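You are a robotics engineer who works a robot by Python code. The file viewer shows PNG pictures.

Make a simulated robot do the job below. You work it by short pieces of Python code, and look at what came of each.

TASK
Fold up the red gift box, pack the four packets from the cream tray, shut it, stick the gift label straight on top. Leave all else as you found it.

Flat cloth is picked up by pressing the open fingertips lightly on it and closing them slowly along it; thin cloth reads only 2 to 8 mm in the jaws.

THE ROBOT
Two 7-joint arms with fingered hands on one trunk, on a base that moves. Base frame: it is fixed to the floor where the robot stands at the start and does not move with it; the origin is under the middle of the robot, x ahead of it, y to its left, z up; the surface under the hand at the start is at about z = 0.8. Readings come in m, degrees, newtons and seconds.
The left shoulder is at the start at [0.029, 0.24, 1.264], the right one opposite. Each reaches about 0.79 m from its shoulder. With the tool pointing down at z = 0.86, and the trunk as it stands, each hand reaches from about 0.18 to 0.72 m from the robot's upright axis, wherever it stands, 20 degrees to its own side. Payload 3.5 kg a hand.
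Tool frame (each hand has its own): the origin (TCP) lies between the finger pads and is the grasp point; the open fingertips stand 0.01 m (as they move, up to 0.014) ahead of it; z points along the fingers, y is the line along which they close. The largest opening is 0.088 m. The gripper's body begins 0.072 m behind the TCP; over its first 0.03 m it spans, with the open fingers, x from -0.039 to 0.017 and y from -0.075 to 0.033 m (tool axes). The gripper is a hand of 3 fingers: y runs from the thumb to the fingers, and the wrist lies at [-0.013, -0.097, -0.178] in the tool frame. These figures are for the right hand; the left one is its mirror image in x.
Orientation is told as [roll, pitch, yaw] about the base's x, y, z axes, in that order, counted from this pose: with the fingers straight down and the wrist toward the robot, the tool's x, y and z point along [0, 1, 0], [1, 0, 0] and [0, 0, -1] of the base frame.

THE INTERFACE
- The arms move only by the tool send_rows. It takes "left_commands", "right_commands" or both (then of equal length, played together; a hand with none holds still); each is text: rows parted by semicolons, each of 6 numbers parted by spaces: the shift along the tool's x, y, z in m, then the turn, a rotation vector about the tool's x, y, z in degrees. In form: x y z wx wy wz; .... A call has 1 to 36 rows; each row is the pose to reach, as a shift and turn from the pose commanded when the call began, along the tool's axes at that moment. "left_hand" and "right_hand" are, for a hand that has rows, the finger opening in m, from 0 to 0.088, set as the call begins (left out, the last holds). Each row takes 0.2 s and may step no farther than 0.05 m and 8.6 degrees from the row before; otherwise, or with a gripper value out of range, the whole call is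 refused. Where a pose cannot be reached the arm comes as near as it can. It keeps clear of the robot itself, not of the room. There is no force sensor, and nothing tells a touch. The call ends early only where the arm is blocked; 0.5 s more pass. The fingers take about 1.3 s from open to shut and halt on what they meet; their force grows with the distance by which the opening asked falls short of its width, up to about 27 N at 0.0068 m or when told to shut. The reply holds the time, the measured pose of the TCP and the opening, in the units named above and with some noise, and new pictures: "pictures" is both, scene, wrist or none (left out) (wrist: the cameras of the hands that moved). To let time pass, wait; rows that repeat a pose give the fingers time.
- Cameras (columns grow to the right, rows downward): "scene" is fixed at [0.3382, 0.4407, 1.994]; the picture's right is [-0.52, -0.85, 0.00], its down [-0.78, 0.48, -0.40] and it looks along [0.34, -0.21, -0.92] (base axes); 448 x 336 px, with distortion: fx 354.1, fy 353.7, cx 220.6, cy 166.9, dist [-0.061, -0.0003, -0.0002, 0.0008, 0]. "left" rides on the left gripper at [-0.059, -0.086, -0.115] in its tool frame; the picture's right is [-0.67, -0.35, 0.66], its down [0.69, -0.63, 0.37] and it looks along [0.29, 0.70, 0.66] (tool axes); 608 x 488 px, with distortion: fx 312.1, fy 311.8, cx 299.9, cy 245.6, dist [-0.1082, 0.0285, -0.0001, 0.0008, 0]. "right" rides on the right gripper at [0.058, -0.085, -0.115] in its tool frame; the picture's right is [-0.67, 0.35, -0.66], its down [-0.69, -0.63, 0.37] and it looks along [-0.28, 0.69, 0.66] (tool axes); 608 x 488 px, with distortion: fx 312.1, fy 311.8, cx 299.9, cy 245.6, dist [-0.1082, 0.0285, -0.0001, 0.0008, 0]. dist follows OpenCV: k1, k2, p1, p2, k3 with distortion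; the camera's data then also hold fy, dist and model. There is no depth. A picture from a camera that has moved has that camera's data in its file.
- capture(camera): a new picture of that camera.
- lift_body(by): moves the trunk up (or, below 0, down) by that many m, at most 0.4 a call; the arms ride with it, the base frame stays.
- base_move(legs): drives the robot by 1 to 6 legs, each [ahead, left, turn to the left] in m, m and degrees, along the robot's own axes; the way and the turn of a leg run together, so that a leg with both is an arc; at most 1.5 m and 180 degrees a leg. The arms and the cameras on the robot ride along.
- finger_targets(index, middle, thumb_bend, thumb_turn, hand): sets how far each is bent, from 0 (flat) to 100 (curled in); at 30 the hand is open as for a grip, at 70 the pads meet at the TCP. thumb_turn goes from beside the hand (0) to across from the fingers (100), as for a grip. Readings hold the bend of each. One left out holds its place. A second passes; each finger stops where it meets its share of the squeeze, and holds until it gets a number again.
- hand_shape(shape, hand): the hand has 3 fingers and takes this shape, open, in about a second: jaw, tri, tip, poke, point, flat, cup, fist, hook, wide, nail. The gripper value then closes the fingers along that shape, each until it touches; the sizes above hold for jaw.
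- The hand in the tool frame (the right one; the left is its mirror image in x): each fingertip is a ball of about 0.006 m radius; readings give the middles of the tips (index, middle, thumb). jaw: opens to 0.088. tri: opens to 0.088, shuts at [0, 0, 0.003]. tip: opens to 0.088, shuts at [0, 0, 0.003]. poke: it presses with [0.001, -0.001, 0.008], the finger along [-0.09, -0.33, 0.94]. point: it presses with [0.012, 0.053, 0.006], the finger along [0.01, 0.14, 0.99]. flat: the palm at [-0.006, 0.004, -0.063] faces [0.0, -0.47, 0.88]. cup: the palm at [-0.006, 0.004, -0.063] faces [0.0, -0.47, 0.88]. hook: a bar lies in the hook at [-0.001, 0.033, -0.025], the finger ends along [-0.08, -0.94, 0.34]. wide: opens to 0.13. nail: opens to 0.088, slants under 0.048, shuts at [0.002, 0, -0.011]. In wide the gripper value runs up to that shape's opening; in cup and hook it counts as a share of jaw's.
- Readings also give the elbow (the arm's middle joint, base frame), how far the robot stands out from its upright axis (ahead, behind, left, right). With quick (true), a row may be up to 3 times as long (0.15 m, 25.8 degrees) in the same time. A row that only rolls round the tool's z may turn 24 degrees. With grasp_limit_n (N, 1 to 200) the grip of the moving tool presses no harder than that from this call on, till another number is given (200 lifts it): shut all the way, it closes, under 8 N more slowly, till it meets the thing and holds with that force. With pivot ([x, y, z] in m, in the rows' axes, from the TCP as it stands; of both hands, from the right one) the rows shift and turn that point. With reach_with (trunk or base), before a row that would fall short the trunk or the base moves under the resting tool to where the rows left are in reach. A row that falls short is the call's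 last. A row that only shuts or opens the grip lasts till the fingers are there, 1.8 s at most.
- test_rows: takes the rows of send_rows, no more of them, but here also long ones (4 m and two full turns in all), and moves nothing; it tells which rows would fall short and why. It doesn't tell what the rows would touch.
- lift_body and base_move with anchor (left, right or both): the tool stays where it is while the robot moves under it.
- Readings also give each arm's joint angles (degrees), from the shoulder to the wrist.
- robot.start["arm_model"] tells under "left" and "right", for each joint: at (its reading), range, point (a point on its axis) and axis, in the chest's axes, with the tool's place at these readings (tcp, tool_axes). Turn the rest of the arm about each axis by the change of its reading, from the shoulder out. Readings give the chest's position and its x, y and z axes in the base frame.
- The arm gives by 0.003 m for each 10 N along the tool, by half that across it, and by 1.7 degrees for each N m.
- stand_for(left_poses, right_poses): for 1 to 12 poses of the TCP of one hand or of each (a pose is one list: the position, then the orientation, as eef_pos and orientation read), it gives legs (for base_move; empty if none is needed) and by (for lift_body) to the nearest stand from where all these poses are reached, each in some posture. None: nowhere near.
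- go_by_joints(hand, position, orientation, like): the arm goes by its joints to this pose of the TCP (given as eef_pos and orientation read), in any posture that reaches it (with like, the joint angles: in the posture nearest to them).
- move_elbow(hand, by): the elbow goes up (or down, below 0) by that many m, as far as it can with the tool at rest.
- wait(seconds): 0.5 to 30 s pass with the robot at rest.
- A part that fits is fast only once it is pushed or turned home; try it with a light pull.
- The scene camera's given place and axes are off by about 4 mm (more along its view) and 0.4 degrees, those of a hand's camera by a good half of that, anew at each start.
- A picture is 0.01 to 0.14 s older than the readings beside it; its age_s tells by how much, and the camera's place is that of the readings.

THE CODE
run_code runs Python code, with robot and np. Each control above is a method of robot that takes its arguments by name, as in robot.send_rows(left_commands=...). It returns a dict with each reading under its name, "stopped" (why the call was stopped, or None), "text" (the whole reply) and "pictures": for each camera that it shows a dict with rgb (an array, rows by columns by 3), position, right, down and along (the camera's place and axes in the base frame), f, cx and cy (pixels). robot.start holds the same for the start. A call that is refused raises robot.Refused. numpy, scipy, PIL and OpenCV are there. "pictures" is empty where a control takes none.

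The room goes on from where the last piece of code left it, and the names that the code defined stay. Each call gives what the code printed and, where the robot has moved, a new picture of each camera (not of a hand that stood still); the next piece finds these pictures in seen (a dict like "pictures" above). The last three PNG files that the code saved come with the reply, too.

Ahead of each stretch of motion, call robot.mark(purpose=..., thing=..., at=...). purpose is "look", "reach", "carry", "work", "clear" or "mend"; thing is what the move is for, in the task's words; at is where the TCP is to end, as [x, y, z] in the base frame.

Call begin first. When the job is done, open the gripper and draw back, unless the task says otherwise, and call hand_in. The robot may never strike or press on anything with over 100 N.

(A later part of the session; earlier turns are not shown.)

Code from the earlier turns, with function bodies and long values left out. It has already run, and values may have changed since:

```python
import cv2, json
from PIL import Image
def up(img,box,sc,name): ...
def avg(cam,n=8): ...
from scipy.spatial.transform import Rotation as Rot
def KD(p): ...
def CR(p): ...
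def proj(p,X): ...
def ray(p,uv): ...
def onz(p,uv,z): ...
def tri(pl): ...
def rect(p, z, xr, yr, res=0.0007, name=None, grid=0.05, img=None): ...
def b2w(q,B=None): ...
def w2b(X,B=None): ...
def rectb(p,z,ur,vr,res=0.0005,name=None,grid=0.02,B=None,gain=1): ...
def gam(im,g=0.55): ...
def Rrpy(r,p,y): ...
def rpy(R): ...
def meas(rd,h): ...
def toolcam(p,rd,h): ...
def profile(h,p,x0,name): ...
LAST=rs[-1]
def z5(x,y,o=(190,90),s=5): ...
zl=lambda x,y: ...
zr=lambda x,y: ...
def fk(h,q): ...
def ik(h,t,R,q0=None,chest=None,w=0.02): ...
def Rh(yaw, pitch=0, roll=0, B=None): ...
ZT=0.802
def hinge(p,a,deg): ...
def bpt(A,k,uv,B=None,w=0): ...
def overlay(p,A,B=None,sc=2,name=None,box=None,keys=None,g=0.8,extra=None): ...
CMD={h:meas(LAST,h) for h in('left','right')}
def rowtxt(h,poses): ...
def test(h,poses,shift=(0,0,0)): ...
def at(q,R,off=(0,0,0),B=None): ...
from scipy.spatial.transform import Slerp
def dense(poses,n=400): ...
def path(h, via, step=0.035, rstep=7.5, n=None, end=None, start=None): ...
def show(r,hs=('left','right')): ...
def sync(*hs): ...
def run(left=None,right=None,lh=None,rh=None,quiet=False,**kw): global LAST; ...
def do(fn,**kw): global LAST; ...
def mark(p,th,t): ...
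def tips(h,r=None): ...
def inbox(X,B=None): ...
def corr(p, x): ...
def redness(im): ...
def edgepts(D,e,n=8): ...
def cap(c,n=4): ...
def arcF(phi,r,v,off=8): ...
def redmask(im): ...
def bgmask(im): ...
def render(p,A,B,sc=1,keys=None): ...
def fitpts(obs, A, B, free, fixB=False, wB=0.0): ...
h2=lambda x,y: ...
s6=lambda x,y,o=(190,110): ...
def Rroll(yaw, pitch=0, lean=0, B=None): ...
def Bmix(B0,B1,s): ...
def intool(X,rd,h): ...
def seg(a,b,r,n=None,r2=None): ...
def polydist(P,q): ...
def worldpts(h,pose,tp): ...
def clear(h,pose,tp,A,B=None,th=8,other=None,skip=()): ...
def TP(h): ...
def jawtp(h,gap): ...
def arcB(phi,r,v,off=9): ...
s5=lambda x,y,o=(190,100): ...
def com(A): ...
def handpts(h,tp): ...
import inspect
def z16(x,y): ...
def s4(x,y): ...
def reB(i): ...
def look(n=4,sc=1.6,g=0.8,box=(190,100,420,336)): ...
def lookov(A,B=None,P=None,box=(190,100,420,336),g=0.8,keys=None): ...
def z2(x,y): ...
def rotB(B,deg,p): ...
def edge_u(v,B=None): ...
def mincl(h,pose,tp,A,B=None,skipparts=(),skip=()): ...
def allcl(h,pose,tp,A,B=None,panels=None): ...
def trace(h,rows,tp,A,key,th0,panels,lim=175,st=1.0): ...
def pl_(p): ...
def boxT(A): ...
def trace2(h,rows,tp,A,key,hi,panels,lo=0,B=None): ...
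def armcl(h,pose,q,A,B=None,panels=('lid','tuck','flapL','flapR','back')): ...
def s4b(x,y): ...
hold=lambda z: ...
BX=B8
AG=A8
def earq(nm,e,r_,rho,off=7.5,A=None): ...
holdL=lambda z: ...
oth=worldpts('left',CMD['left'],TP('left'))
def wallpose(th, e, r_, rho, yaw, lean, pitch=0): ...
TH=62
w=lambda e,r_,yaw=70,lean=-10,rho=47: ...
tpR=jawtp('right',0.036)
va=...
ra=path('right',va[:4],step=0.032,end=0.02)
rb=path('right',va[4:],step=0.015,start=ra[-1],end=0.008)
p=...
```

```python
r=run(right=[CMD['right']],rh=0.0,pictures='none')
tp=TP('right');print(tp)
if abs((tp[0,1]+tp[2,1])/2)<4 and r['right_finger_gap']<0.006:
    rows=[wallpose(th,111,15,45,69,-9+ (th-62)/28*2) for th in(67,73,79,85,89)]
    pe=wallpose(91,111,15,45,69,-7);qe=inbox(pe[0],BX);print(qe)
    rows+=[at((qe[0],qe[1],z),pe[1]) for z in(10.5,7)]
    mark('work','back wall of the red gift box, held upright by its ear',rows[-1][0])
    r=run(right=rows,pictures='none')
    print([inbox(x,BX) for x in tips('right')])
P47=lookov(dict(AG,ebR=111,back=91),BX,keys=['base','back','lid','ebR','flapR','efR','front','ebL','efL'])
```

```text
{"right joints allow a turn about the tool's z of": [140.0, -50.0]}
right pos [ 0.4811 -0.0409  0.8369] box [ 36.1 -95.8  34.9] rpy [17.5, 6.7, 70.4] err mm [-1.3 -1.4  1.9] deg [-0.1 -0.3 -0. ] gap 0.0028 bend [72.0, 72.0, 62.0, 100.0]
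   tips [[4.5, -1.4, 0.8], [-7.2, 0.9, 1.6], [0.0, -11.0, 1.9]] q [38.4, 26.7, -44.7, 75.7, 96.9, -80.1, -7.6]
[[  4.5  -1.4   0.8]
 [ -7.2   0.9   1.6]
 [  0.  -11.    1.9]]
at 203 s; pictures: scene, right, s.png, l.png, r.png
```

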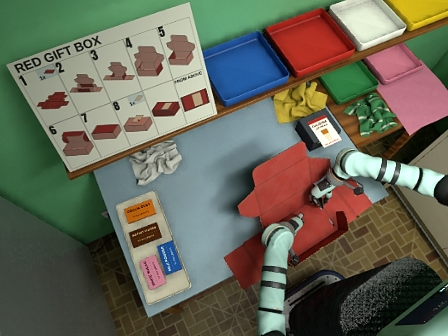

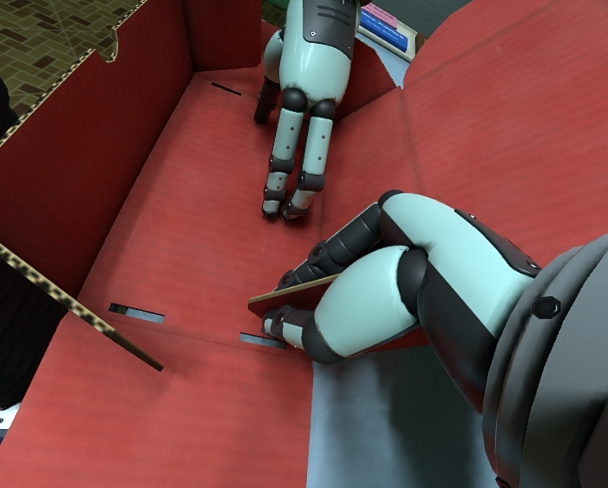

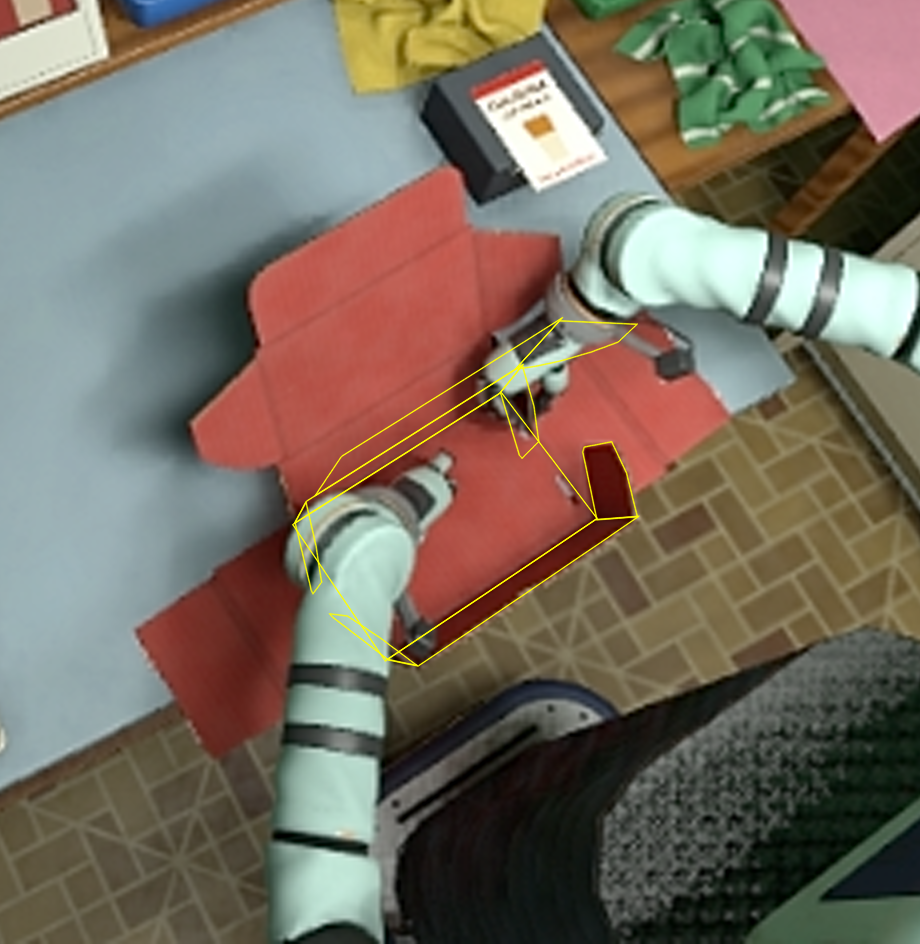

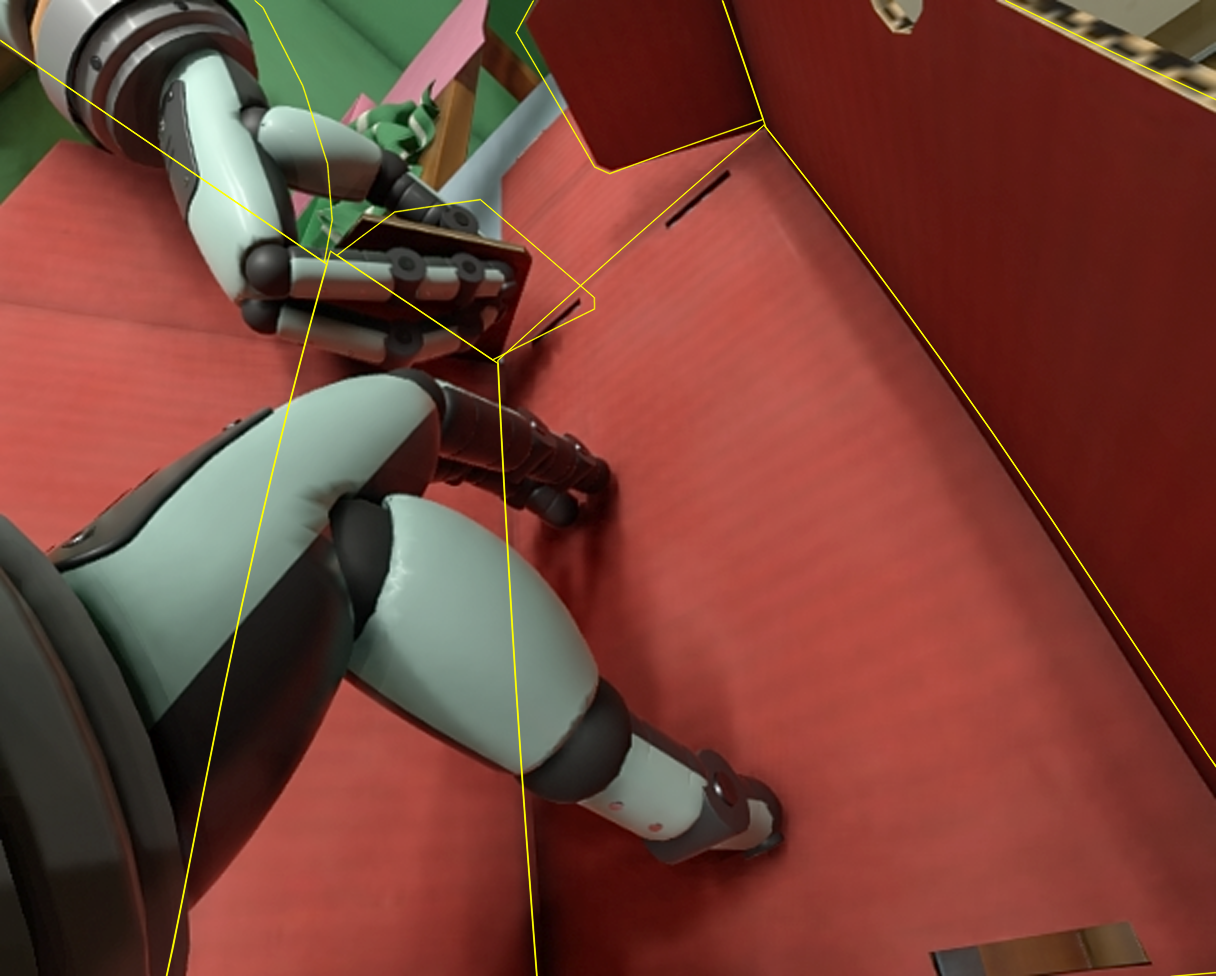

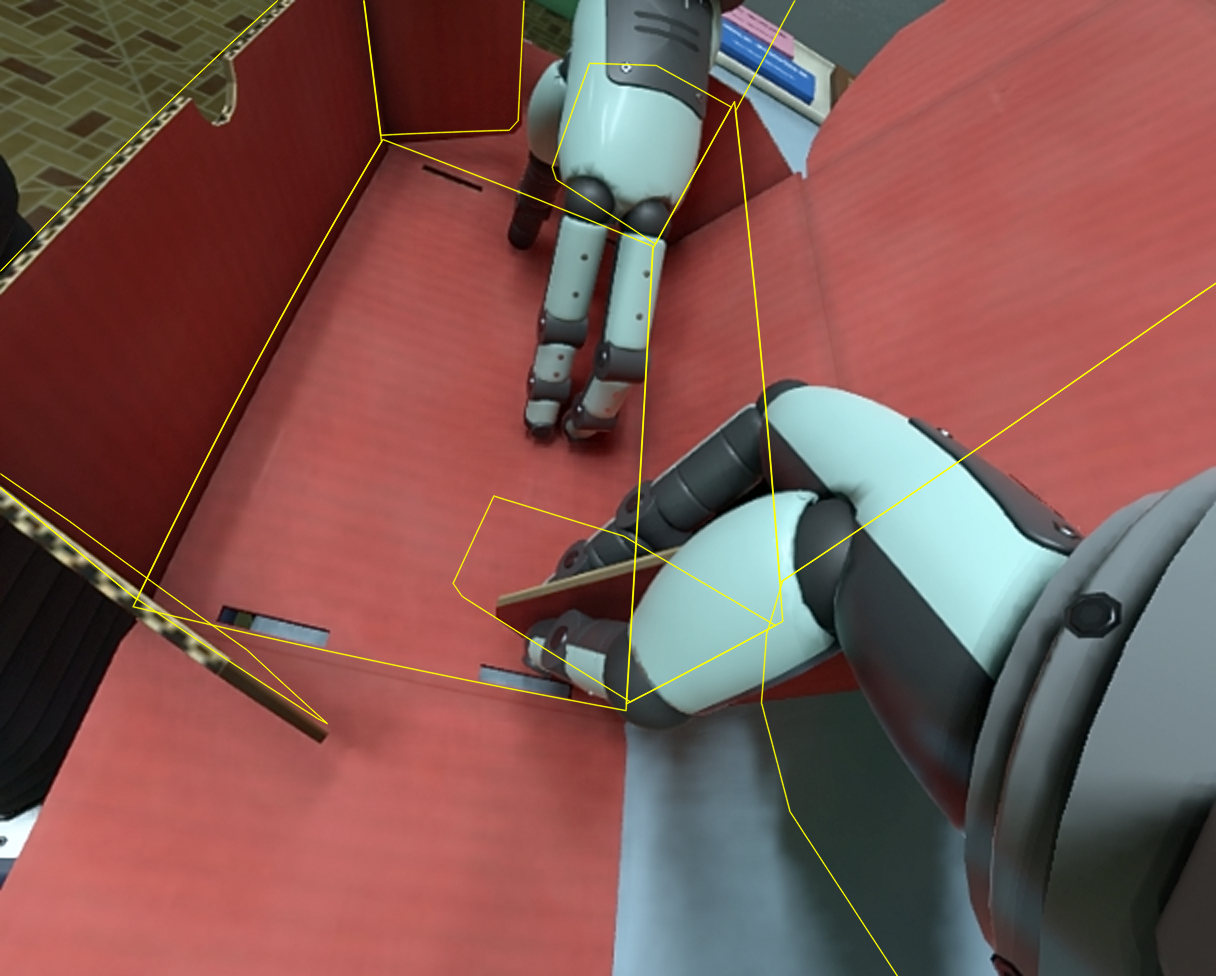

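```python
def wp2(th,e,yaw,lean):
    q=earq('ebR',e,15,45.3,0,dict(AG,back=th));return at(q,Rroll(yaw,0,lean+90-th),(0,-0.006,0))
rows=[wp2(th,103.5+(th-62)/28*8,69,-9+(th-62)/28*2) for th in(67,73,79,85,89)]
pe=wp2(91,111.5,69,-7);qe=inbox(pe[0],BX);print(qe)
rows+=[at((qe[0],qe[1],z),pe[1]) for z in(9.5,6)]
print([c for p in rows for c in clear('right',p,TP('right'),dict(AG,back=60),th=5,other=oth) if 'other' in c[2]])
mark('work','back wall of the red gift box, held upright by its ear',rows[-1][0])
r=run(right=rows,pictures='none')
print([inbox(x,BX) for x in tips('right')])
P47=lookov(dict(AG,ebR=111,back=91),BX,keys=['base','back','lid','ebR','flapR','efR','front','ebL','efL'])
```

```text
[ 27.2 -88.3  14.6]
[]
{"right joints allow a turn about the tool's z of": [70.0, -280.0]}
right pos [ 0.4707 -0.0336  0.8142] box [ 25.8 -88.4  12.2] rpy [-7.8, -2.9, 69.5] err mm [-1.4 -0.1  6.2] deg [-0.1 -0.3 -0.1] gap 0.0001 bend [72.0, 73.0, 62.0, 100.0]
   tips [[5.1, -2.7, 2.3], [-8.6, -2.9, 0.7], [1.0, -11.6, 1.0]] q [23.5, 28.5, -44.3, 94.1, 61.4, -58.0, -13.5]
[array([ 20.4, -89.1,   9.1]), array([ 32.8, -94.2,  12.5]), array([ 20.9, -98.8,  10.5])]
at 205 s; pictures: scene, right, s.png, l.png, r.png
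```

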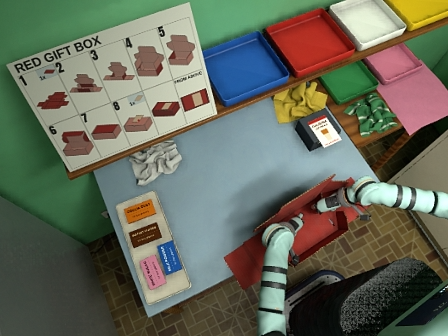

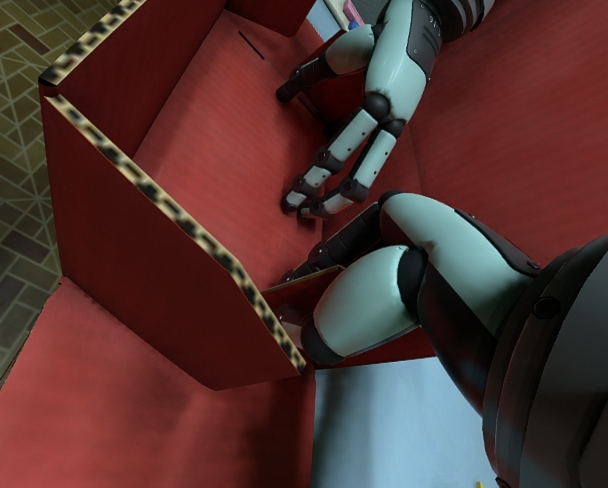

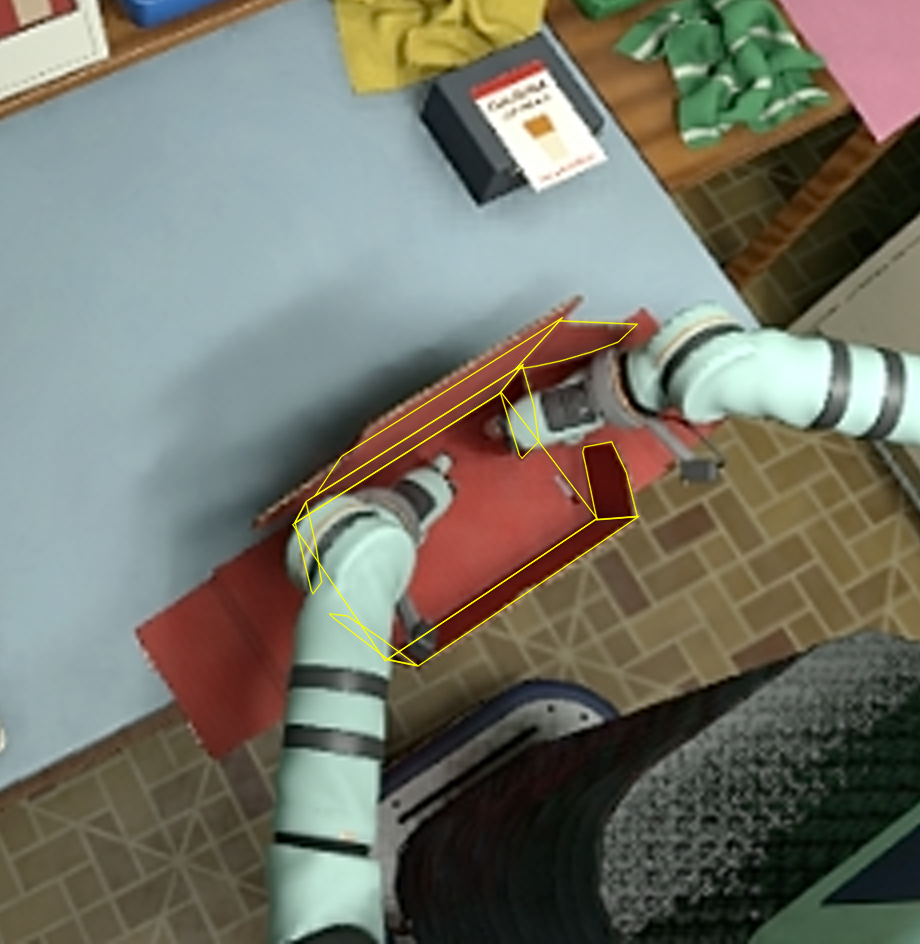

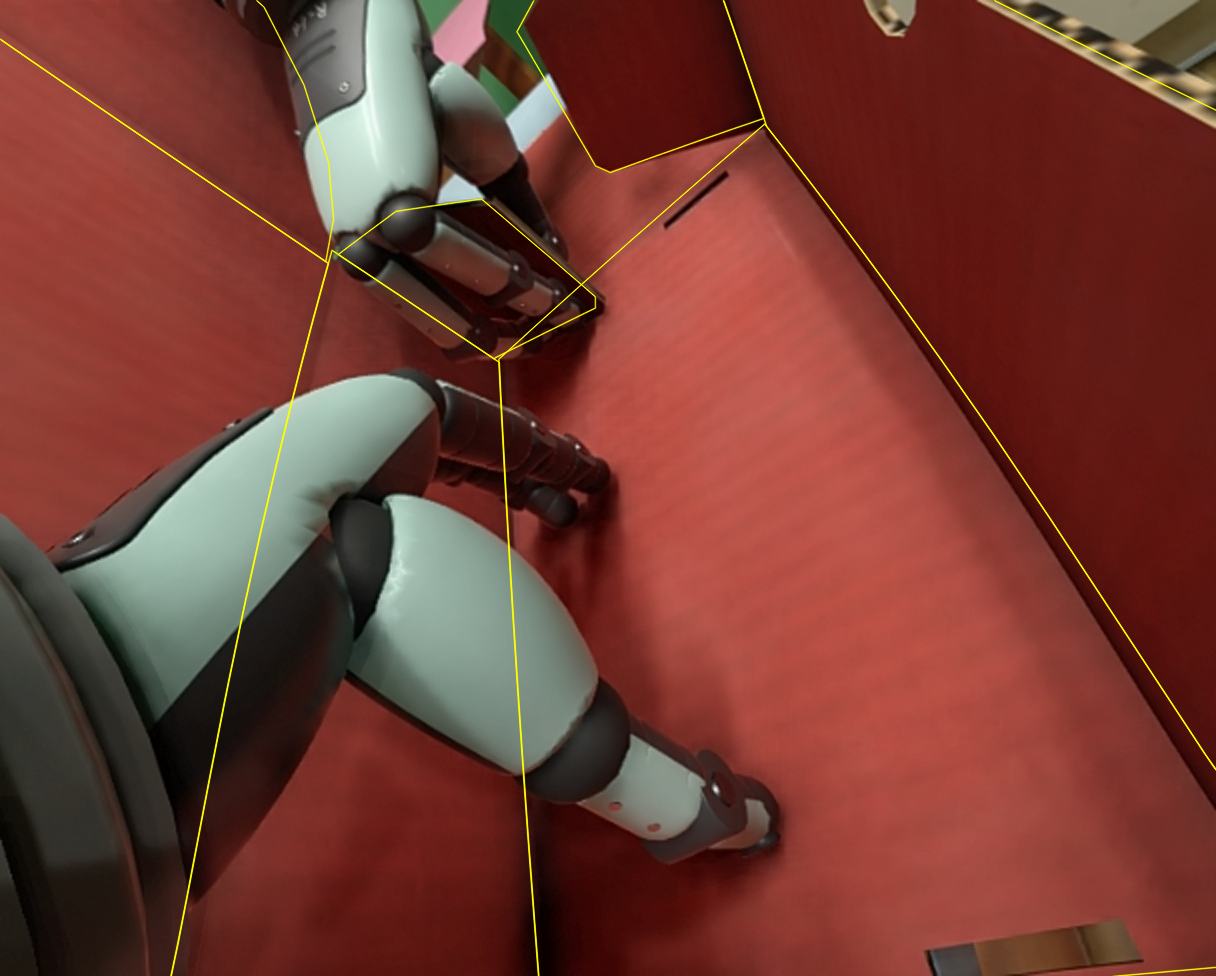

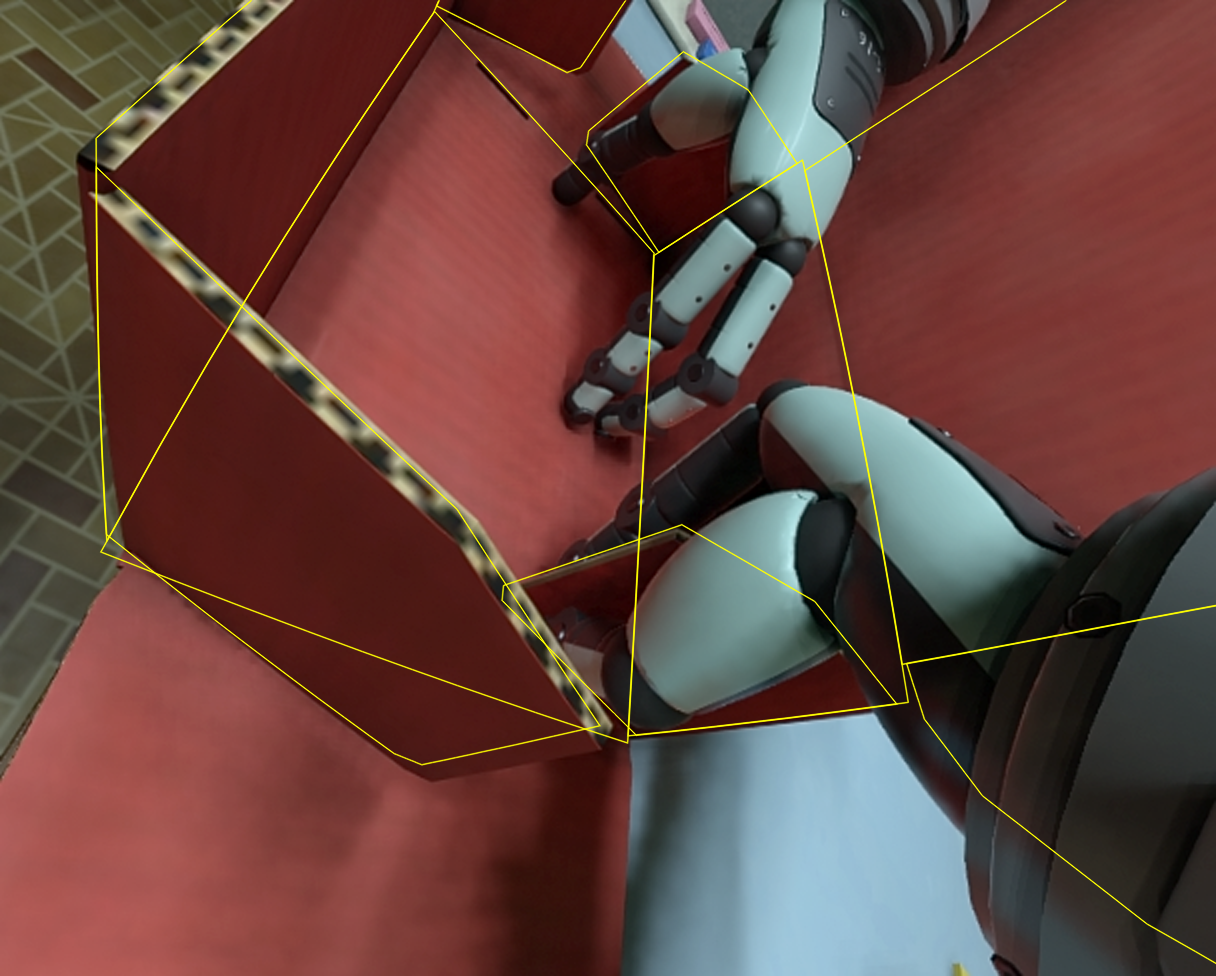

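```python
AG.update(back=91,ebR=111,lid=0,flapL=0,flapR=22)
ps=P47['scene']
ims=[overlay(ps,dict(AG,lid=l),BX,7,None,(240,160,360,245),keys=['lid','tuck','flapL','flapR','back']) for l in(2,-3)]
raw=cv2.resize(gam(ps['rgb'],0.8)[160:245,240:360],None,fx=7,fy=7,interpolation=cv2.INTER_CUBIC)
Image.fromarray(np.vstack([np.hstack(ims),np.hstack([raw,raw*0])])).save('s.png')
```

```text
at 205 s; pictures: s.png
```

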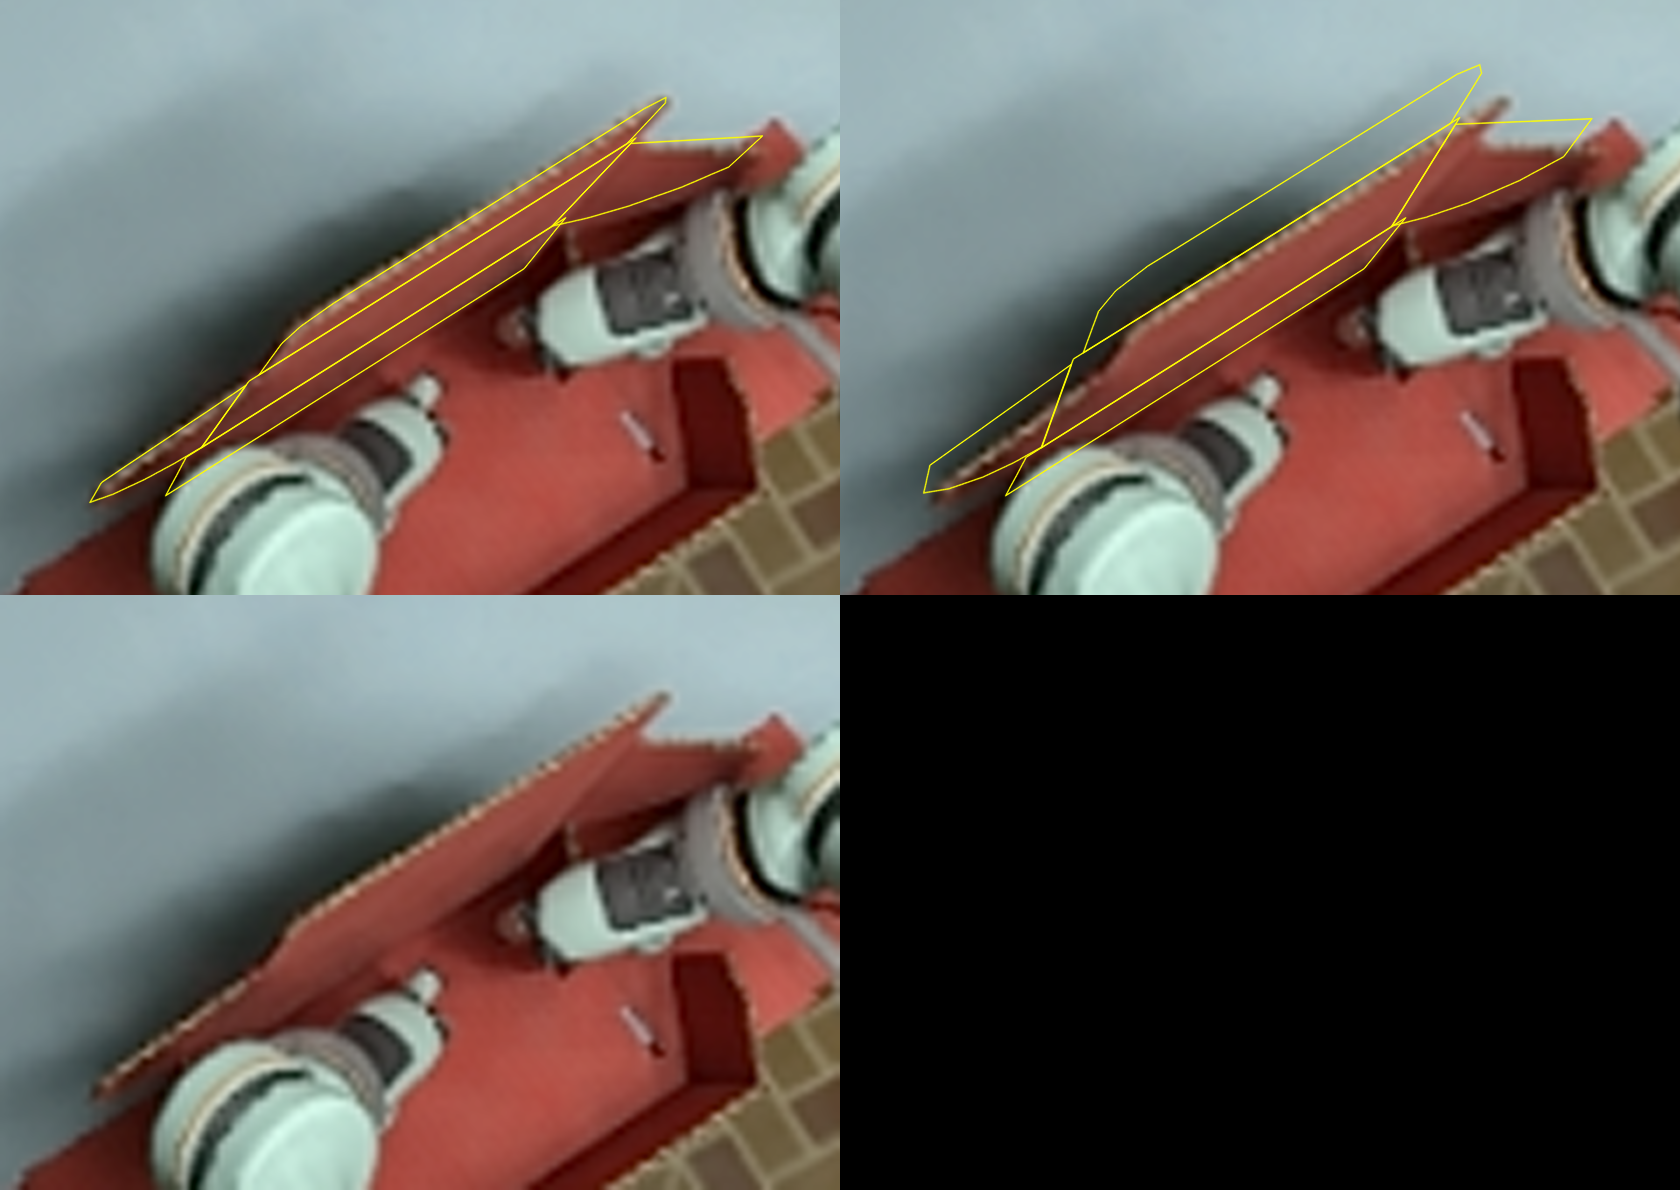

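```python
AG.update(lid=2.5,flapL=2)
def chain(t1,ph):
    a=np.radians(t1);b=a+np.radians(ph)/2;c=a+np.radians(ph)
    P0=np.stack([np.full_like(a,112.5),np.zeros_like(a)],-1);d=lambda x:np.stack([np.cos(x),np.sin(x)],-1)
    P1=P0+79.5*d(a);P2=P1+6*d(b);P3=P2+79*d(c);return P0,P1,P2,P3
def segd(X,A_,B_):
    d=B_-A_;L=np.linalg.norm(d,axis=-1,keepdims=True);e=d/L
    w=X[None]-A_[:,None];s=np.clip((w*e[:,None]).sum(-1),0,L);return np.linalg.norm(w-s[...,None]*e[:,None],axis=-1),s
def hand2d(h,pose,tp):
    W=worldpts(h,pose,tp);X=[];R_=[];N=[]
    for k,(x,r) in W.items():
        q=(w2b(x,BX)-[0,0,ZT])*1000;m=np.abs(q[:,0])<62+r*0.5;sg=1 if h=='left' else -1
        X.append(q[m][:,1:]*[sg,1]);R_.append(r[m]);N+=[k]*int(m.sum())
    return np.vstack(X),np.concatenate(R_),N
def sim(h,rows,tps,mu=0.0,st=None,sub=6,verbose=True,start=None):
    t1,ph,m1,m2=st or (0.,0.,0.,0.);prev=start or rows[0];ptp=tps[0];g=np.arange(-6,6.01,0.4);G1,G2=[x.ravel() for x in np.meshgrid(g,g*2)];last=None;out=[]
    for p,tp in zip(rows,tps):
        sl=Slerp([0,1],Rot.from_matrix([prev[1],p[1]]))
        for f in np.linspace(0,1,sub+1)[1:]:
            X,R_,N=hand2d(h,(prev[0]*(1-f)+p[0]*f,sl(f).as_matrix()),ptp*(1-f)+tp*f)
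            a=np.clip(t1+G1,0,93);b=np.clip(ph+G2,0,182);P=chain(a,b)
            d1,s1=segd(X,P[0],P[1]);d2,s2=segd(X,P[2],P[3]);d1=d1-R_-1.25;d2=d2-R_-1.25
            pen=np.maximum(0,-np.minimum(d1,d2)).max(1)
            En=lambda x,m:np.where(x>m,(m/2)**2/2+(x*x-m*m)/4,(x-m/2)**2/2)
            E=En(a,m1)+2*En(b/2,m2/2)+5*np.abs(a-t1)+5*np.abs(b-ph)+3000*pen**2+2*np.maximum(a-45,0)**2*0.15
            if mu and last is not None and last[0]<X.shape[0]:
                E=E+mu*last[2]*np.abs(s2[:,last[0]]-last[1])
            i=E.argmin();t1,ph=a[i],b[i];m1=max(m1,t1);m2=max(m2,ph)
            j=d2[i].argmin();last=(j,s2[i,j],(ph/4+5)*57.3/max(s2[i,j],10)) if d2[i,j]<1 else None
        j=d2[i].argmin();k=d1[i].argmin();prev=p;ptp=tp;out.append((t1,ph))
        if verbose: print('t1 %3.0f ph %3.0f | inner %s s=%2.0f d=%4.1f | outer %s s=%2.0f d=%4.1f'%(t1,ph,N[j],s2[i,j],d2[i,j],N[k],s1[i,k],d1[i,k]))
    return (t1,ph,m1,m2)
def cpt(t1,ph,s,off=7.5):
    P=chain(np.array([t1*1.]),np.array([ph*1.]));c=np.radians(t1+ph);return P[2][0]+s*np.array([np.cos(c),np.sin(c)])+off*np.array([np.sin(c),-np.cos(c)])
tpF=np.array([[-5,41,3],[9,79.5,-7.5],[0,-50,1.]]);MD=tpF[1]/1000
lift=[((-35,*cpt(a,b,s)),y,p) for a,b,s,y,p in((8,0,42,-75,-17),(25,6,44,-78,-17),(42,20,46,-82,-17),(56,38,47,-86,-17))]
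print(np.round([l[0] for l in lift]))
p0=at((-35,240,-16),Rh(-74,-17),MD)
rows=path('left',[at(q_,Rh(y,p),MD) for q_,y,p in lift],step=0.018,start=p0)
for mu in(0,0.8):
    print('mu',mu);st=sim('left',rows,[tpF]*len(rows),mu,start=p0)
```

```text
[[-35. 240.  10.]
 [-35. 231.  53.]
 [-35. 203.  95.]
 [-35. 163. 119.]]
mu 0
t1  11 ph   6 | inner middle s=79 d= 0.8 | outer middle s=80 d=43.7
t1  16 ph   6 | inner middle s=73 d= 0.9 | outer middle s=80 d=42.9
t1  20 ph  10 | inner middle s=75 d= 0.3 | outer middle s=80 d=42.1
t1  24 ph  14 | inner middle s=79 d= 0.1 | outer middle s=80 d=42.5
t1  21 ph  15 | inner middle s=48 d= 0.4 | outer middle s=80 d=46.4
t1  24 ph  20 | inner index s=79 d= 0.5 | outer middle s=80 d=49.8
t1  18 ph   9 | inner index s=59 d=11.5 | outer index s=80 d=59.9
t1  18 ph   9 | inner index s=53 d=26.9 | outer index s=79 d=60.3
t1  18 ph   9 | inner thumb s=79 d=26.9 | outer index s=80 d=62.1
t1  18 ph   9 | inner thumb s=79 d=13.9 | outer index s=80 d=65.4
mu 0.8
t1  11 ph   6 | inner middle s=79 d= 0.8 | outer middle s=80 d=43.7
t1  16 ph   6 | inner middle s=73 d= 0.9 | outer middle s=80 d=42.9
t1  20 ph  10 | inner middle s=75 d= 0.3 | outer middle s=80 d=42.1
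t1  24 ph  13 | inner middle s=79 d= 0.1 | outer middle s=80 d=42.6
t1  21 ph  15 | inner middle s=48 d= 0.4 | outer middle s=80 d=46.4
t1  24 ph  20 | inner index s=79 d= 0.5 | outer middle s=80 d=49.8
t1  18 ph   9 | inner index s=59 d=11.5 | outer index s=80 d=59.9
t1  18 ph   9 | inner index s=53 d=26.9 | outer index s=79 d=60.3
t1  18 ph   9 | inner thumb s=79 d=26.9 | outer index s=80 d=62.1
t1  18 ph   9 | inner thumb s=79 d=13.9 | outer index s=80 d=65.4
at 205 s; pictures: none, as the robot has not moved
```

```python
src=inspect.getsource(sim).replace("np.arange(-6,6.01,0.4)","np.arange(-2.1,2.11,0.21)").replace("sub=6","sub=16")
exec(src)
for mu in(0,0.8):
    print('mu',mu);st=sim('left',rows,[tpF]*len(rows),mu,start=p0)
```

```text
mu 0
t1   1 ph   1 | inner middle s=46 d=-6.2 | outer middle s=80 d=40.3
t1   1 ph   0 | inner index s=74 d=-5.4 | outer middle s=79 d=42.1
t1   0 ph   0 | inner index s=68 d= 4.9 | outer middle s=80 d=48.2
t1   0 ph   0 | inner index s=64 d=21.1 | outer middle s=80 d=56.5
t1   0 ph   0 | inner index s=58 d=36.7 | outer middle s=80 d=66.2
t1   0 ph   0 | inner index s=50 d=50.9 | outer index s=80 d=73.2
t1   0 ph   0 | inner thumb s=79 d=59.0 | outer index s=80 d=76.8
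t1   0 ph   0 | inner thumb s=79 d=59.9 | outer index s=80 d=80.9
t1   0 ph   0 | inner thumb s=79 d=62.1 | outer index s=80 d=85.3
t1   0 ph   0 | inner thumb s=79 d=65.6 | outer index s=80 d=90.1
mu 0.8
t1   1 ph   1 | inner middle s=46 d=-6.2 | outer middle s=80 d=40.3
t1   1 ph   0 | inner index s=74 d=-5.4 | outer middle s=79 d=42.1
t1   0 ph   0 | inner index s=68 d= 4.9 | outer middle s=80 d=48.2
t1   0 ph   0 | inner index s=64 d=21.1 | outer middle s=80 d=56.5
t1   0 ph   0 | inner index s=58 d=36.7 | outer middle s=80 d=66.2
t1   0 ph   0 | inner index s=50 d=50.9 | outer index s=80 d=73.2
t1   0 ph   0 | inner thumb s=79 d=59.0 | outer index s=80 d=76.8
t1   0 ph   0 | inner thumb s=79 d=59.9 | outer index s=80 d=80.9
t1   0 ph   0 | inner thumb s=79 d=62.1 | outer index s=80 d=85.3
t1   0 ph   0 | inner thumb s=79 d=65.6 | outer index s=80 d=90.1
at 205 s; pictures: none, as the robot has not moved
```

```python
def draw2d(h,items,name='d.png',sc=2.2,cols=3):
    ims=[]
    for pose,tp,t1,ph in items:
        im=np.full((int(290*sc),int(330*sc),3),255,np.uint8);f=lambda p:(int((p[0]-10)*sc),int((220-p[1])*sc))
        cv2.line(im,f((10,0)),f((112.5,0)),(200,0,0),3);cv2.line(im,f((109.7,3)),f((109.7,75)),(0,150,0),2)
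        P=[x[0] for x in chain(np.array([t1*1.]),np.array([ph*1.]))]
        for a,b in zip(P[:-1],P[1:]): cv2.line(im,f(a),f(b),(200,0,0),4)
        X,R_,N=hand2d(h,pose,tp)
        for x,r,n in zip(X,R_,N): cv2.circle(im,f(x),int(r*sc),{'index':(0,0,200),'middle':(0,120,200),'thumb':(150,0,150)}.get(n,(90,90,90)),1)
        cv2.putText(im,'%d %d'%(t1,ph),(10,25),0,0.8,(0,0,0),2);ims.append(im)
    while len(ims)%cols: ims.append(ims[0]*0)
    I=np.vstack([np.hstack(ims[i:i+cols]) for i in range(0,len(ims),cols)]);Image.fromarray(I).save(name)
draw2d('left',[(p0,tpF,0,0),(rows[2],tpF,15,5),(rows[-1],tpF,52,38)],sc=1.6)
print(hand2d('left',p0,tpF)[0][:30].round(0))
```

```text
[[284.   2.]
 [281.  -1.]
 [278.  -5.]
 [278.  -5.]
 [276. -11.]
 [275. -16.]
 [273. -21.]
 [272. -27.]
 [270. -32.]
 [269. -37.]
 [306.  24.]
 [301.  22.]
 [296.  20.]
 [291.  18.]
 [286.  17.]
 [281.  15.]
 [276.  13.]
 [271.  11.]
 [266.   9.]
 [266.   9.]
 [262.   5.]
 [259.   2.]
 [255.  -2.]
 [251.  -5.]
 [247.  -9.]
 [244. -12.]
 [240. -16.]
 [311.  25.]
 [316.  26.]
 [321.  28.]]
at 205 s; pictures: d.png
```

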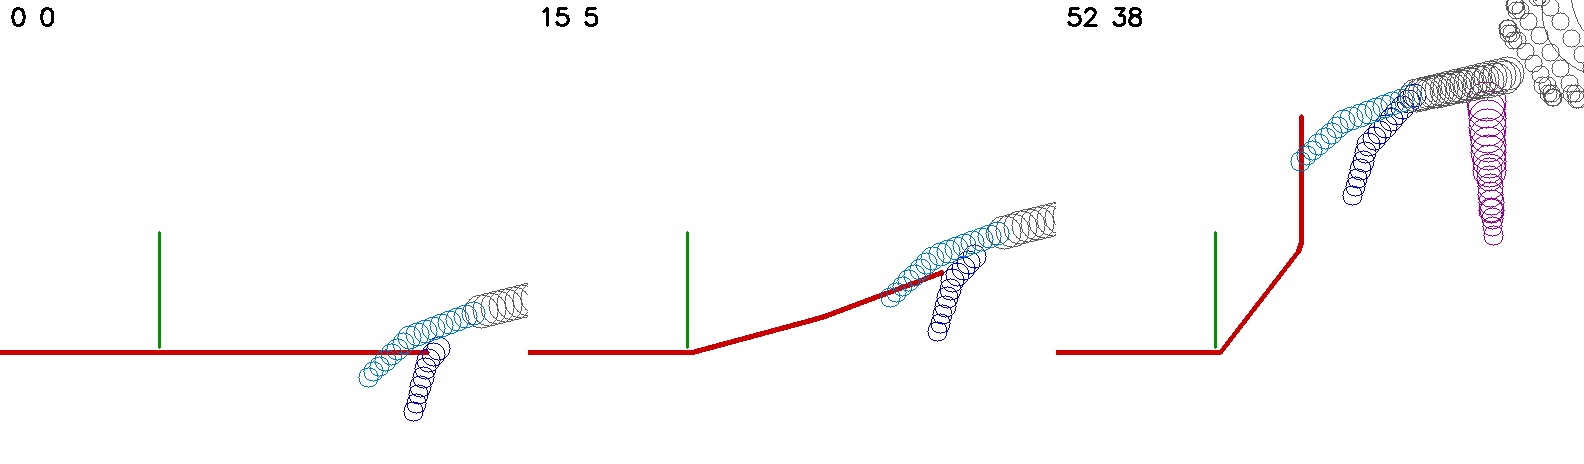

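```python
def ft(g): return np.array([0.002,g/2+0.006,0.003])
def fp(u,v,z,yaw,p,g): return at((u,v,z),Rh(yaw,p),ft(g))
G1_=0.066
pA=fp(-34,248,-32,-58,-57,G1_)
s1=[fp(-34,242,12,-60,-56,G1_),fp(-32,228,60,-68,-54,G1_),fp(-26,200,99,-78,-52,G1_),fp(-17,163,119,-86,-50,G1_),fp(-9,126,117,-90,-49,G1_)]
s2=[fp(-6,97,110,-90,-42,G1_),fp(-5,69,100,-90,-29,G1_),fp(-5,54,84,-90,-17,G1_),fp(-5,48,62,-90,-8,G1_)]
r1=path('left',s1,step=0.02,start=pA);r2=path('left',s2,step=0.012,start=r1[-1])
print(test('left',[fp(-10,330,60,-70,-35,G1_),fp(-40,300,-25,-58,-55,G1_),pA]+s1+s2))
tj=jawtp('left',G1_)
for mu in(0,0.8):
    print('mu',mu);st=sim('left',r1+r2,[tj]*len(r1+r2),mu,start=pA)
```

```text
['left hand would fall short: row 2, 3 (row 2: the arm is stretched; short by 0.02 m and 4.0 degrees; another posture of the arm reaches the last pose; with reach_with the robot looks for a place from which the rows are in reach)']
mu 0
t1   8 ph   1 | inner middle s=70 d= 0.0 | outer index s=79 d=49.2
t1  14 ph   4 | inner middle s=70 d= 0.4 | outer index s=80 d=44.3
t1  19 ph   9 | inner middle s=71 d= 0.3 | outer index s=79 d=40.7
t1  23 ph  13 | inner middle s=74 d= 0.3 | outer index s=80 d=39.6
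t1  28 ph  18 | inner middle s=77 d= 0.4 | outer index s=80 d=40.5
t1  31 ph  22 | inner middle s=79 d= 0.0 | outer index s=80 d=42.7
t1  37 ph  26 | inner index s=46 d= 0.0 | outer index s=80 d=44.7
t1  43 ph  32 | inner index s=48 d= 0.0 | outer index s=80 d=46.5
t1  47 ph  40 | inner index s=51 d= 0.0 | outer index s=80 d=49.5
t1  51 ph  49 | inner index s=51 d= 0.2 | outer thumb s=80 d=44.2
t1  55 ph  60 | inner index s=49 d= 0.0 | outer thumb s=80 d=31.4
t1  57 ph  75 | inner index s=52 d= 0.1 | outer thumb s=80 d=16.8
t1  55 ph  87 | inner index s=60 d= 0.1 | outer thumb s=80 d= 6.0
t1  56 ph  94 | inner index s=65 d=-0.0 | outer thumb s=79 d= 0.0
t1  63 ph  95 | inner index s=65 d= 0.0 | outer thumb s=70 d= 0.3
t1  70 ph  96 | inner index s=64 d= 0.2 | outer thumb s=68 d= 0.1
t1  76 ph  97 | inner index s=64 d=-0.0 | outer thumb s=80 d=-0.0
t1  81 ph 101 | inner index s=64 d= 0.3 | outer thumb s=80 d= 0.1
t1  85 ph 109 | inner index s=64 d= 0.4 | outer thumb s=80 d= 0.2
t1  88 ph 118 | inner index s=66 d= 0.2 | outer thumb s=80 d= 0.2
mu 0.8
t1   8 ph   1 | inner middle s=70 d= 0.0 | outer index s=79 d=49.2
t1  14 ph   5 | inner middle s=70 d= 0.3 | outer index s=80 d=44.2
t1  19 ph   8 | inner middle s=71 d= 0.3 | outer index s=80 d=40.9
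t1  24 ph  13 | inner middle s=74 d= 0.3 | outer index s=80 d=39.6
t1  28 ph  16 | inner middle s=77 d= 0.4 | outer index s=80 d=40.5
t1  31 ph  22 | inner middle s=79 d= 0.0 | outer index s=79 d=42.7
t1  39 ph  23 | inner index s=45 d= 0.4 | outer index s=80 d=44.2
t1  46 ph  26 | inner index s=46 d= 0.4 | outer index s=80 d=45.3
t1  51 ph  32 | inner index s=48 d= 0.2 | outer index s=80 d=47.3
t1  54 ph  44 | inner index s=48 d= 0.0 | outer thumb s=80 d=47.2
t1  55 ph  60 | inner index s=48 d=-0.0 | outer thumb s=80 d=31.6
t1  60 ph  70 | inner index s=48 d= 0.2 | outer thumb s=80 d=21.1
t1  63 ph  77 | inner index s=49 d= 0.1 | outer thumb s=77 d=17.2
t1  67 ph  82 | inner index s=51 d= 0.0 | outer thumb s=72 d=13.5
t1  72 ph  86 | inner index s=52 d= 0.0 | outer thumb s=68 d=10.6
t1  76 ph  90 | inner index s=56 d= 0.1 | outer thumb s=67 d= 7.0
t1  76 ph  97 | inner index s=64 d=-0.0 | outer thumb s=80 d=-0.0
t1  81 ph 101 | inner index s=64 d= 0.3 | outer thumb s=80 d= 0.1
t1  85 ph 109 | inner index s=64 d= 0.4 | outer thumb s=80 d= 0.2
t1  88 ph 118 | inner index s=66 d= 0.2 | outer thumb s=80 d= 0.2
at 207 s; pictures: scene
```

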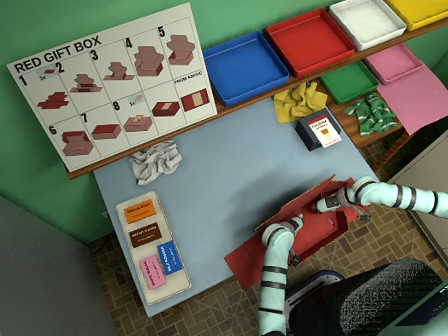

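```python
G=G1_;tj=jawtp('left',G)
tL,RL=CMD['left']
a1=path('left',[(tL+[0,0,0.025],RL),at((8,42,88),Rh(-74,-4)),fp(22,90,124,-72,-12,G),fp(38,138,124,-70,-15,G)],step=0.03,end=0.02)
a2=path('left',[fp(74,141,124,-70,-15,G)],step=0.012,start=a1[-1])
a3=path('left',[fp(40,156,112,-78,-14,G),fp(25,156,60,-88,-12,G),fp(23,143,33,-90,-12,G)],step=0.028,end=0.014,start=a2[-1])
a4=path('left',[fp(22,111.5,32,-90,-12,G)],step=0.009,start=a3[-1])
a5=path('left',[fp(20,135,38,-88,-14,G),fp(0,215,62,-75,-28,G)],step=0.03,start=a4[-1])
rows=a1+a2+a3+a4+a5;print(len(a1),len(a2),len(a3),len(a4),len(a5),test('left',rows))
othR=worldpts('right',meas(LAST,'right'),TP('right'))
for i,p in enumerate(rows):
    c=clear('left',p,tj if i>1 else TP('left'),AG,th=5,other=othR)
    if c: print(i,inbox(p[0],BX).round(0),c[:3])
pA=fp(-30,246,-31,-44,-55,G)
e1=path('left',[fp(-50,285,45,-56,-44,G),fp(-88,300,-5,-46,-53,G),fp(-72,284,-31,-44,-55,G),pA],step=0.032,end=0.016,start=a5[-1])
print(len(e1),test('left',[a5[-1]]+e1))
for i,p in enumerate(e1):
    c=clear('left',p,tj,AG,th=8)
    if c: print(i,inbox(p[0],BX).round(0),c[:3])
```

```text
8 4 5 4 4 ['every row is in reach']
8 [ 32. 174. 117.] [(-3, 'middle', 'flapL', (227, 138, 5))]
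9 [ 41. 175. 117.] [(-9, 'middle', 'flapL', (237, 151, -1)), (1, 'palm', 'flapL', (256, 176, 3))]
10 [ 50. 176. 117.] [(-3, 'index', 'flapL', (192, 138, 4)), (-3, 'middle', 'flapL', (248, 163, -7)), (0, 'palm', 'flapL', (256, 176, -6))]
11 [ 59. 176. 117.] [(-9, 'index', 'flapL', (232, 151, -1)), (3, 'palm', 'flapL', (257, 174, 7))]
12 [ 37. 190. 111.] [(-5, 'middle', 'flapL', (221, 152, 3))]
16 [ 21. 182.  28.] [(2, 'middle', 'ebL', (136, 154, -13)), (3, 'index', 'ebL', (101, 170, -12))]
17 [ 21. 174.  28.] [(-5, 'middle', 'ebL', (136, 151, -5)), (-4, 'index', 'ebL', (101, 167, -5))]
18 [ 20. 166.  27.] [(-9, 'middle', 'ebL', (139, 150, -1)), (-8, 'index', 'ebL', (128, 167, -1))]
19 [ 20. 158.  27.] [(-5, 'middle', 'ebL', (143, 149, 2)), (-2, 'index', 'ebL', (134, 165, 6))]
20 [ 20. 150.  27.] [(0, 'middle', 'ebL', (146, 147, 6)), (3, 'index', 'ebL', (138, 164, 10))]
21 [ 16. 178.  32.] [(-2, 'index', 'ebL', (108, 171, -7)), (0, 'middle', 'ebL', (137, 156, -10))]
9 ['every row is in reach']
7 [-64. 275. -61.] [(-6, 'middle', 'inL', (-54, 278, -2)), (4, 'index', 'inL', (-71, 271, -10))]
8 [-49. 262. -61.] [(-9, 'middle', 'inL', (-39, 265, -2)), (-1, 'index', 'inL', (-63, 264, -9))]
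at 210 s; pictures: scene
```

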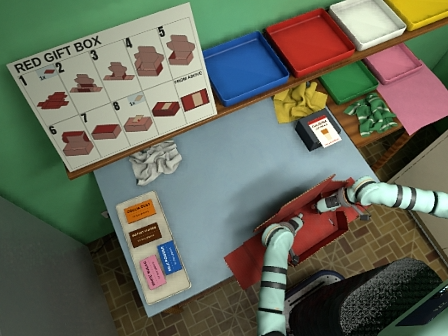

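```python
a2=path('left',[fp(70,141,124,-70,-15,G)],step=0.012,start=a1[-1])
a3=path('left',[fp(36,156,114,-78,-17,G),fp(23,156,66,-88,-20,G),fp(22,143,41,-90,-21,G)],step=0.028,end=0.014,start=a2[-1])
a4=path('left',[fp(21,112,40,-90,-21,G)],step=0.009,start=a3[-1])
_=trace2('left',a4,tj,AG,'ebL',150,['ebL'])
print(clear('left',a4[-1],tj,AG,th=8,skip=('ebL',)))
a5=path('left',[fp(20,138,44,-88,-21,G),fp(0,215,68,-75,-30,G)],step=0.03,start=a4[-1])
pA=fp(-32,248,-41,-44,-56,G)
e1=path('left',[fp(-50,285,45,-56,-44,G),fp(-88,300,-10,-46,-53,G),fp(-72,284,-41,-44,-56,G),pA],step=0.032,end=0.016,start=a5[-1])
print(len(e1),test('left',[a5[-1]]+e1))
for i,p in enumerate(e1):
    c=clear('left',p,tj,AG,th=8)
    if c: print(i,inbox(p[0],BX).round(0),c[:3])
```

```text
[ 20. 173.  30.] 74 index (0.4, 'ebL', (109, 167, -9)) {'middle': 4.0}
[ 20. 165.  29.] 82 index (0.5, 'ebL', (109, 165, -9)) {'middle': 1.9}
[ 19. 157.  29.] 91 middle (0.3, 'ebL', (144, 148, -10)) {'index': 1.3}
[ 19. 150.  29.] 104 middle (0.4, 'ebL', (144, 147, -11)) {'index': 4.8}
[(6, 'thumb', 'outL', (19, 186, 13)), (7, 'thumb', 'spL', (19, 186, 13))]
9 ['every row is in reach']
7 [-66. 277. -72.] [(3, 'middle', 'inL', (-57, 281, -12))]
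8 [-51. 263. -72.] [(2, 'middle', 'inL', (-42, 268, -12))]
at 212 s; pictures: scene
```

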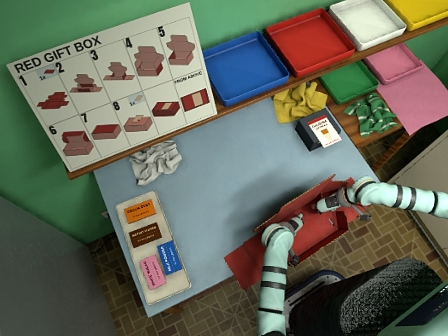

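```python
a4=path('left',[fp(21,114.5,40,-90,-21,G)],step=0.009,start=a3[-1])
a5=path('left',[fp(20,138,44,-88,-21,G),fp(0,215,68,-75,-30,G)],step=0.03,start=a4[-1])
mark('work','left lid flap and left back ear, clear of the side wall',a4[-1][0])
r=run(left=a1+a2+a2[-1:]+a3+a4+a4[-1:]+a5,lh=G,pictures='none')
show(r,('right',))
P48=lookov(dict(AG,ebL=100,flapL=-10,lid=-2),BX,keys=['base','back','lid','tuck','flapL','efL','front','ebL','outL','inL'])
```

```text
{"left joints allow a turn about the tool's z of": [170.0, -160.0]}
left pos [0.4313 0.3042 0.8533] box [-11.3 249.7  51.3] rpy [0.1, -30.4, -74.7] err mm [-0.2  1.1  0.2] deg [-0.4 -0.2 -0. ] gap 0.0645 bend [40.0, 40.0, 42.0, 99.0]
   tips [[-4.9, 39.5, 2.7], [9.2, 38.7, 2.6], [-0.5, -40.3, 1.2]] q [3.7, 38.3, -5.4, 81.0, 132.7, -86.4, -67.7]
right pos [ 0.4721 -0.0335  0.814 ] box [ 27.2 -88.3  12. ] rpy [-7.8, -2.8, 69.5] err mm [-0.  0.  6.] deg [-0.2 -0.3 -0.1] gap 0.0001 bend [72.0, 73.0, 63.0, 100.0]
   tips [[3.7, -0.7, 2.0], [-8.3, -2.1, 1.5], [1.1, -11.4, 1.9]] q [23.6, 28.6, -44.2, 94.1, 61.6, -58.0, -13.6]
at 219 s; pictures: scene, left, s.png, l.png, r.png
```

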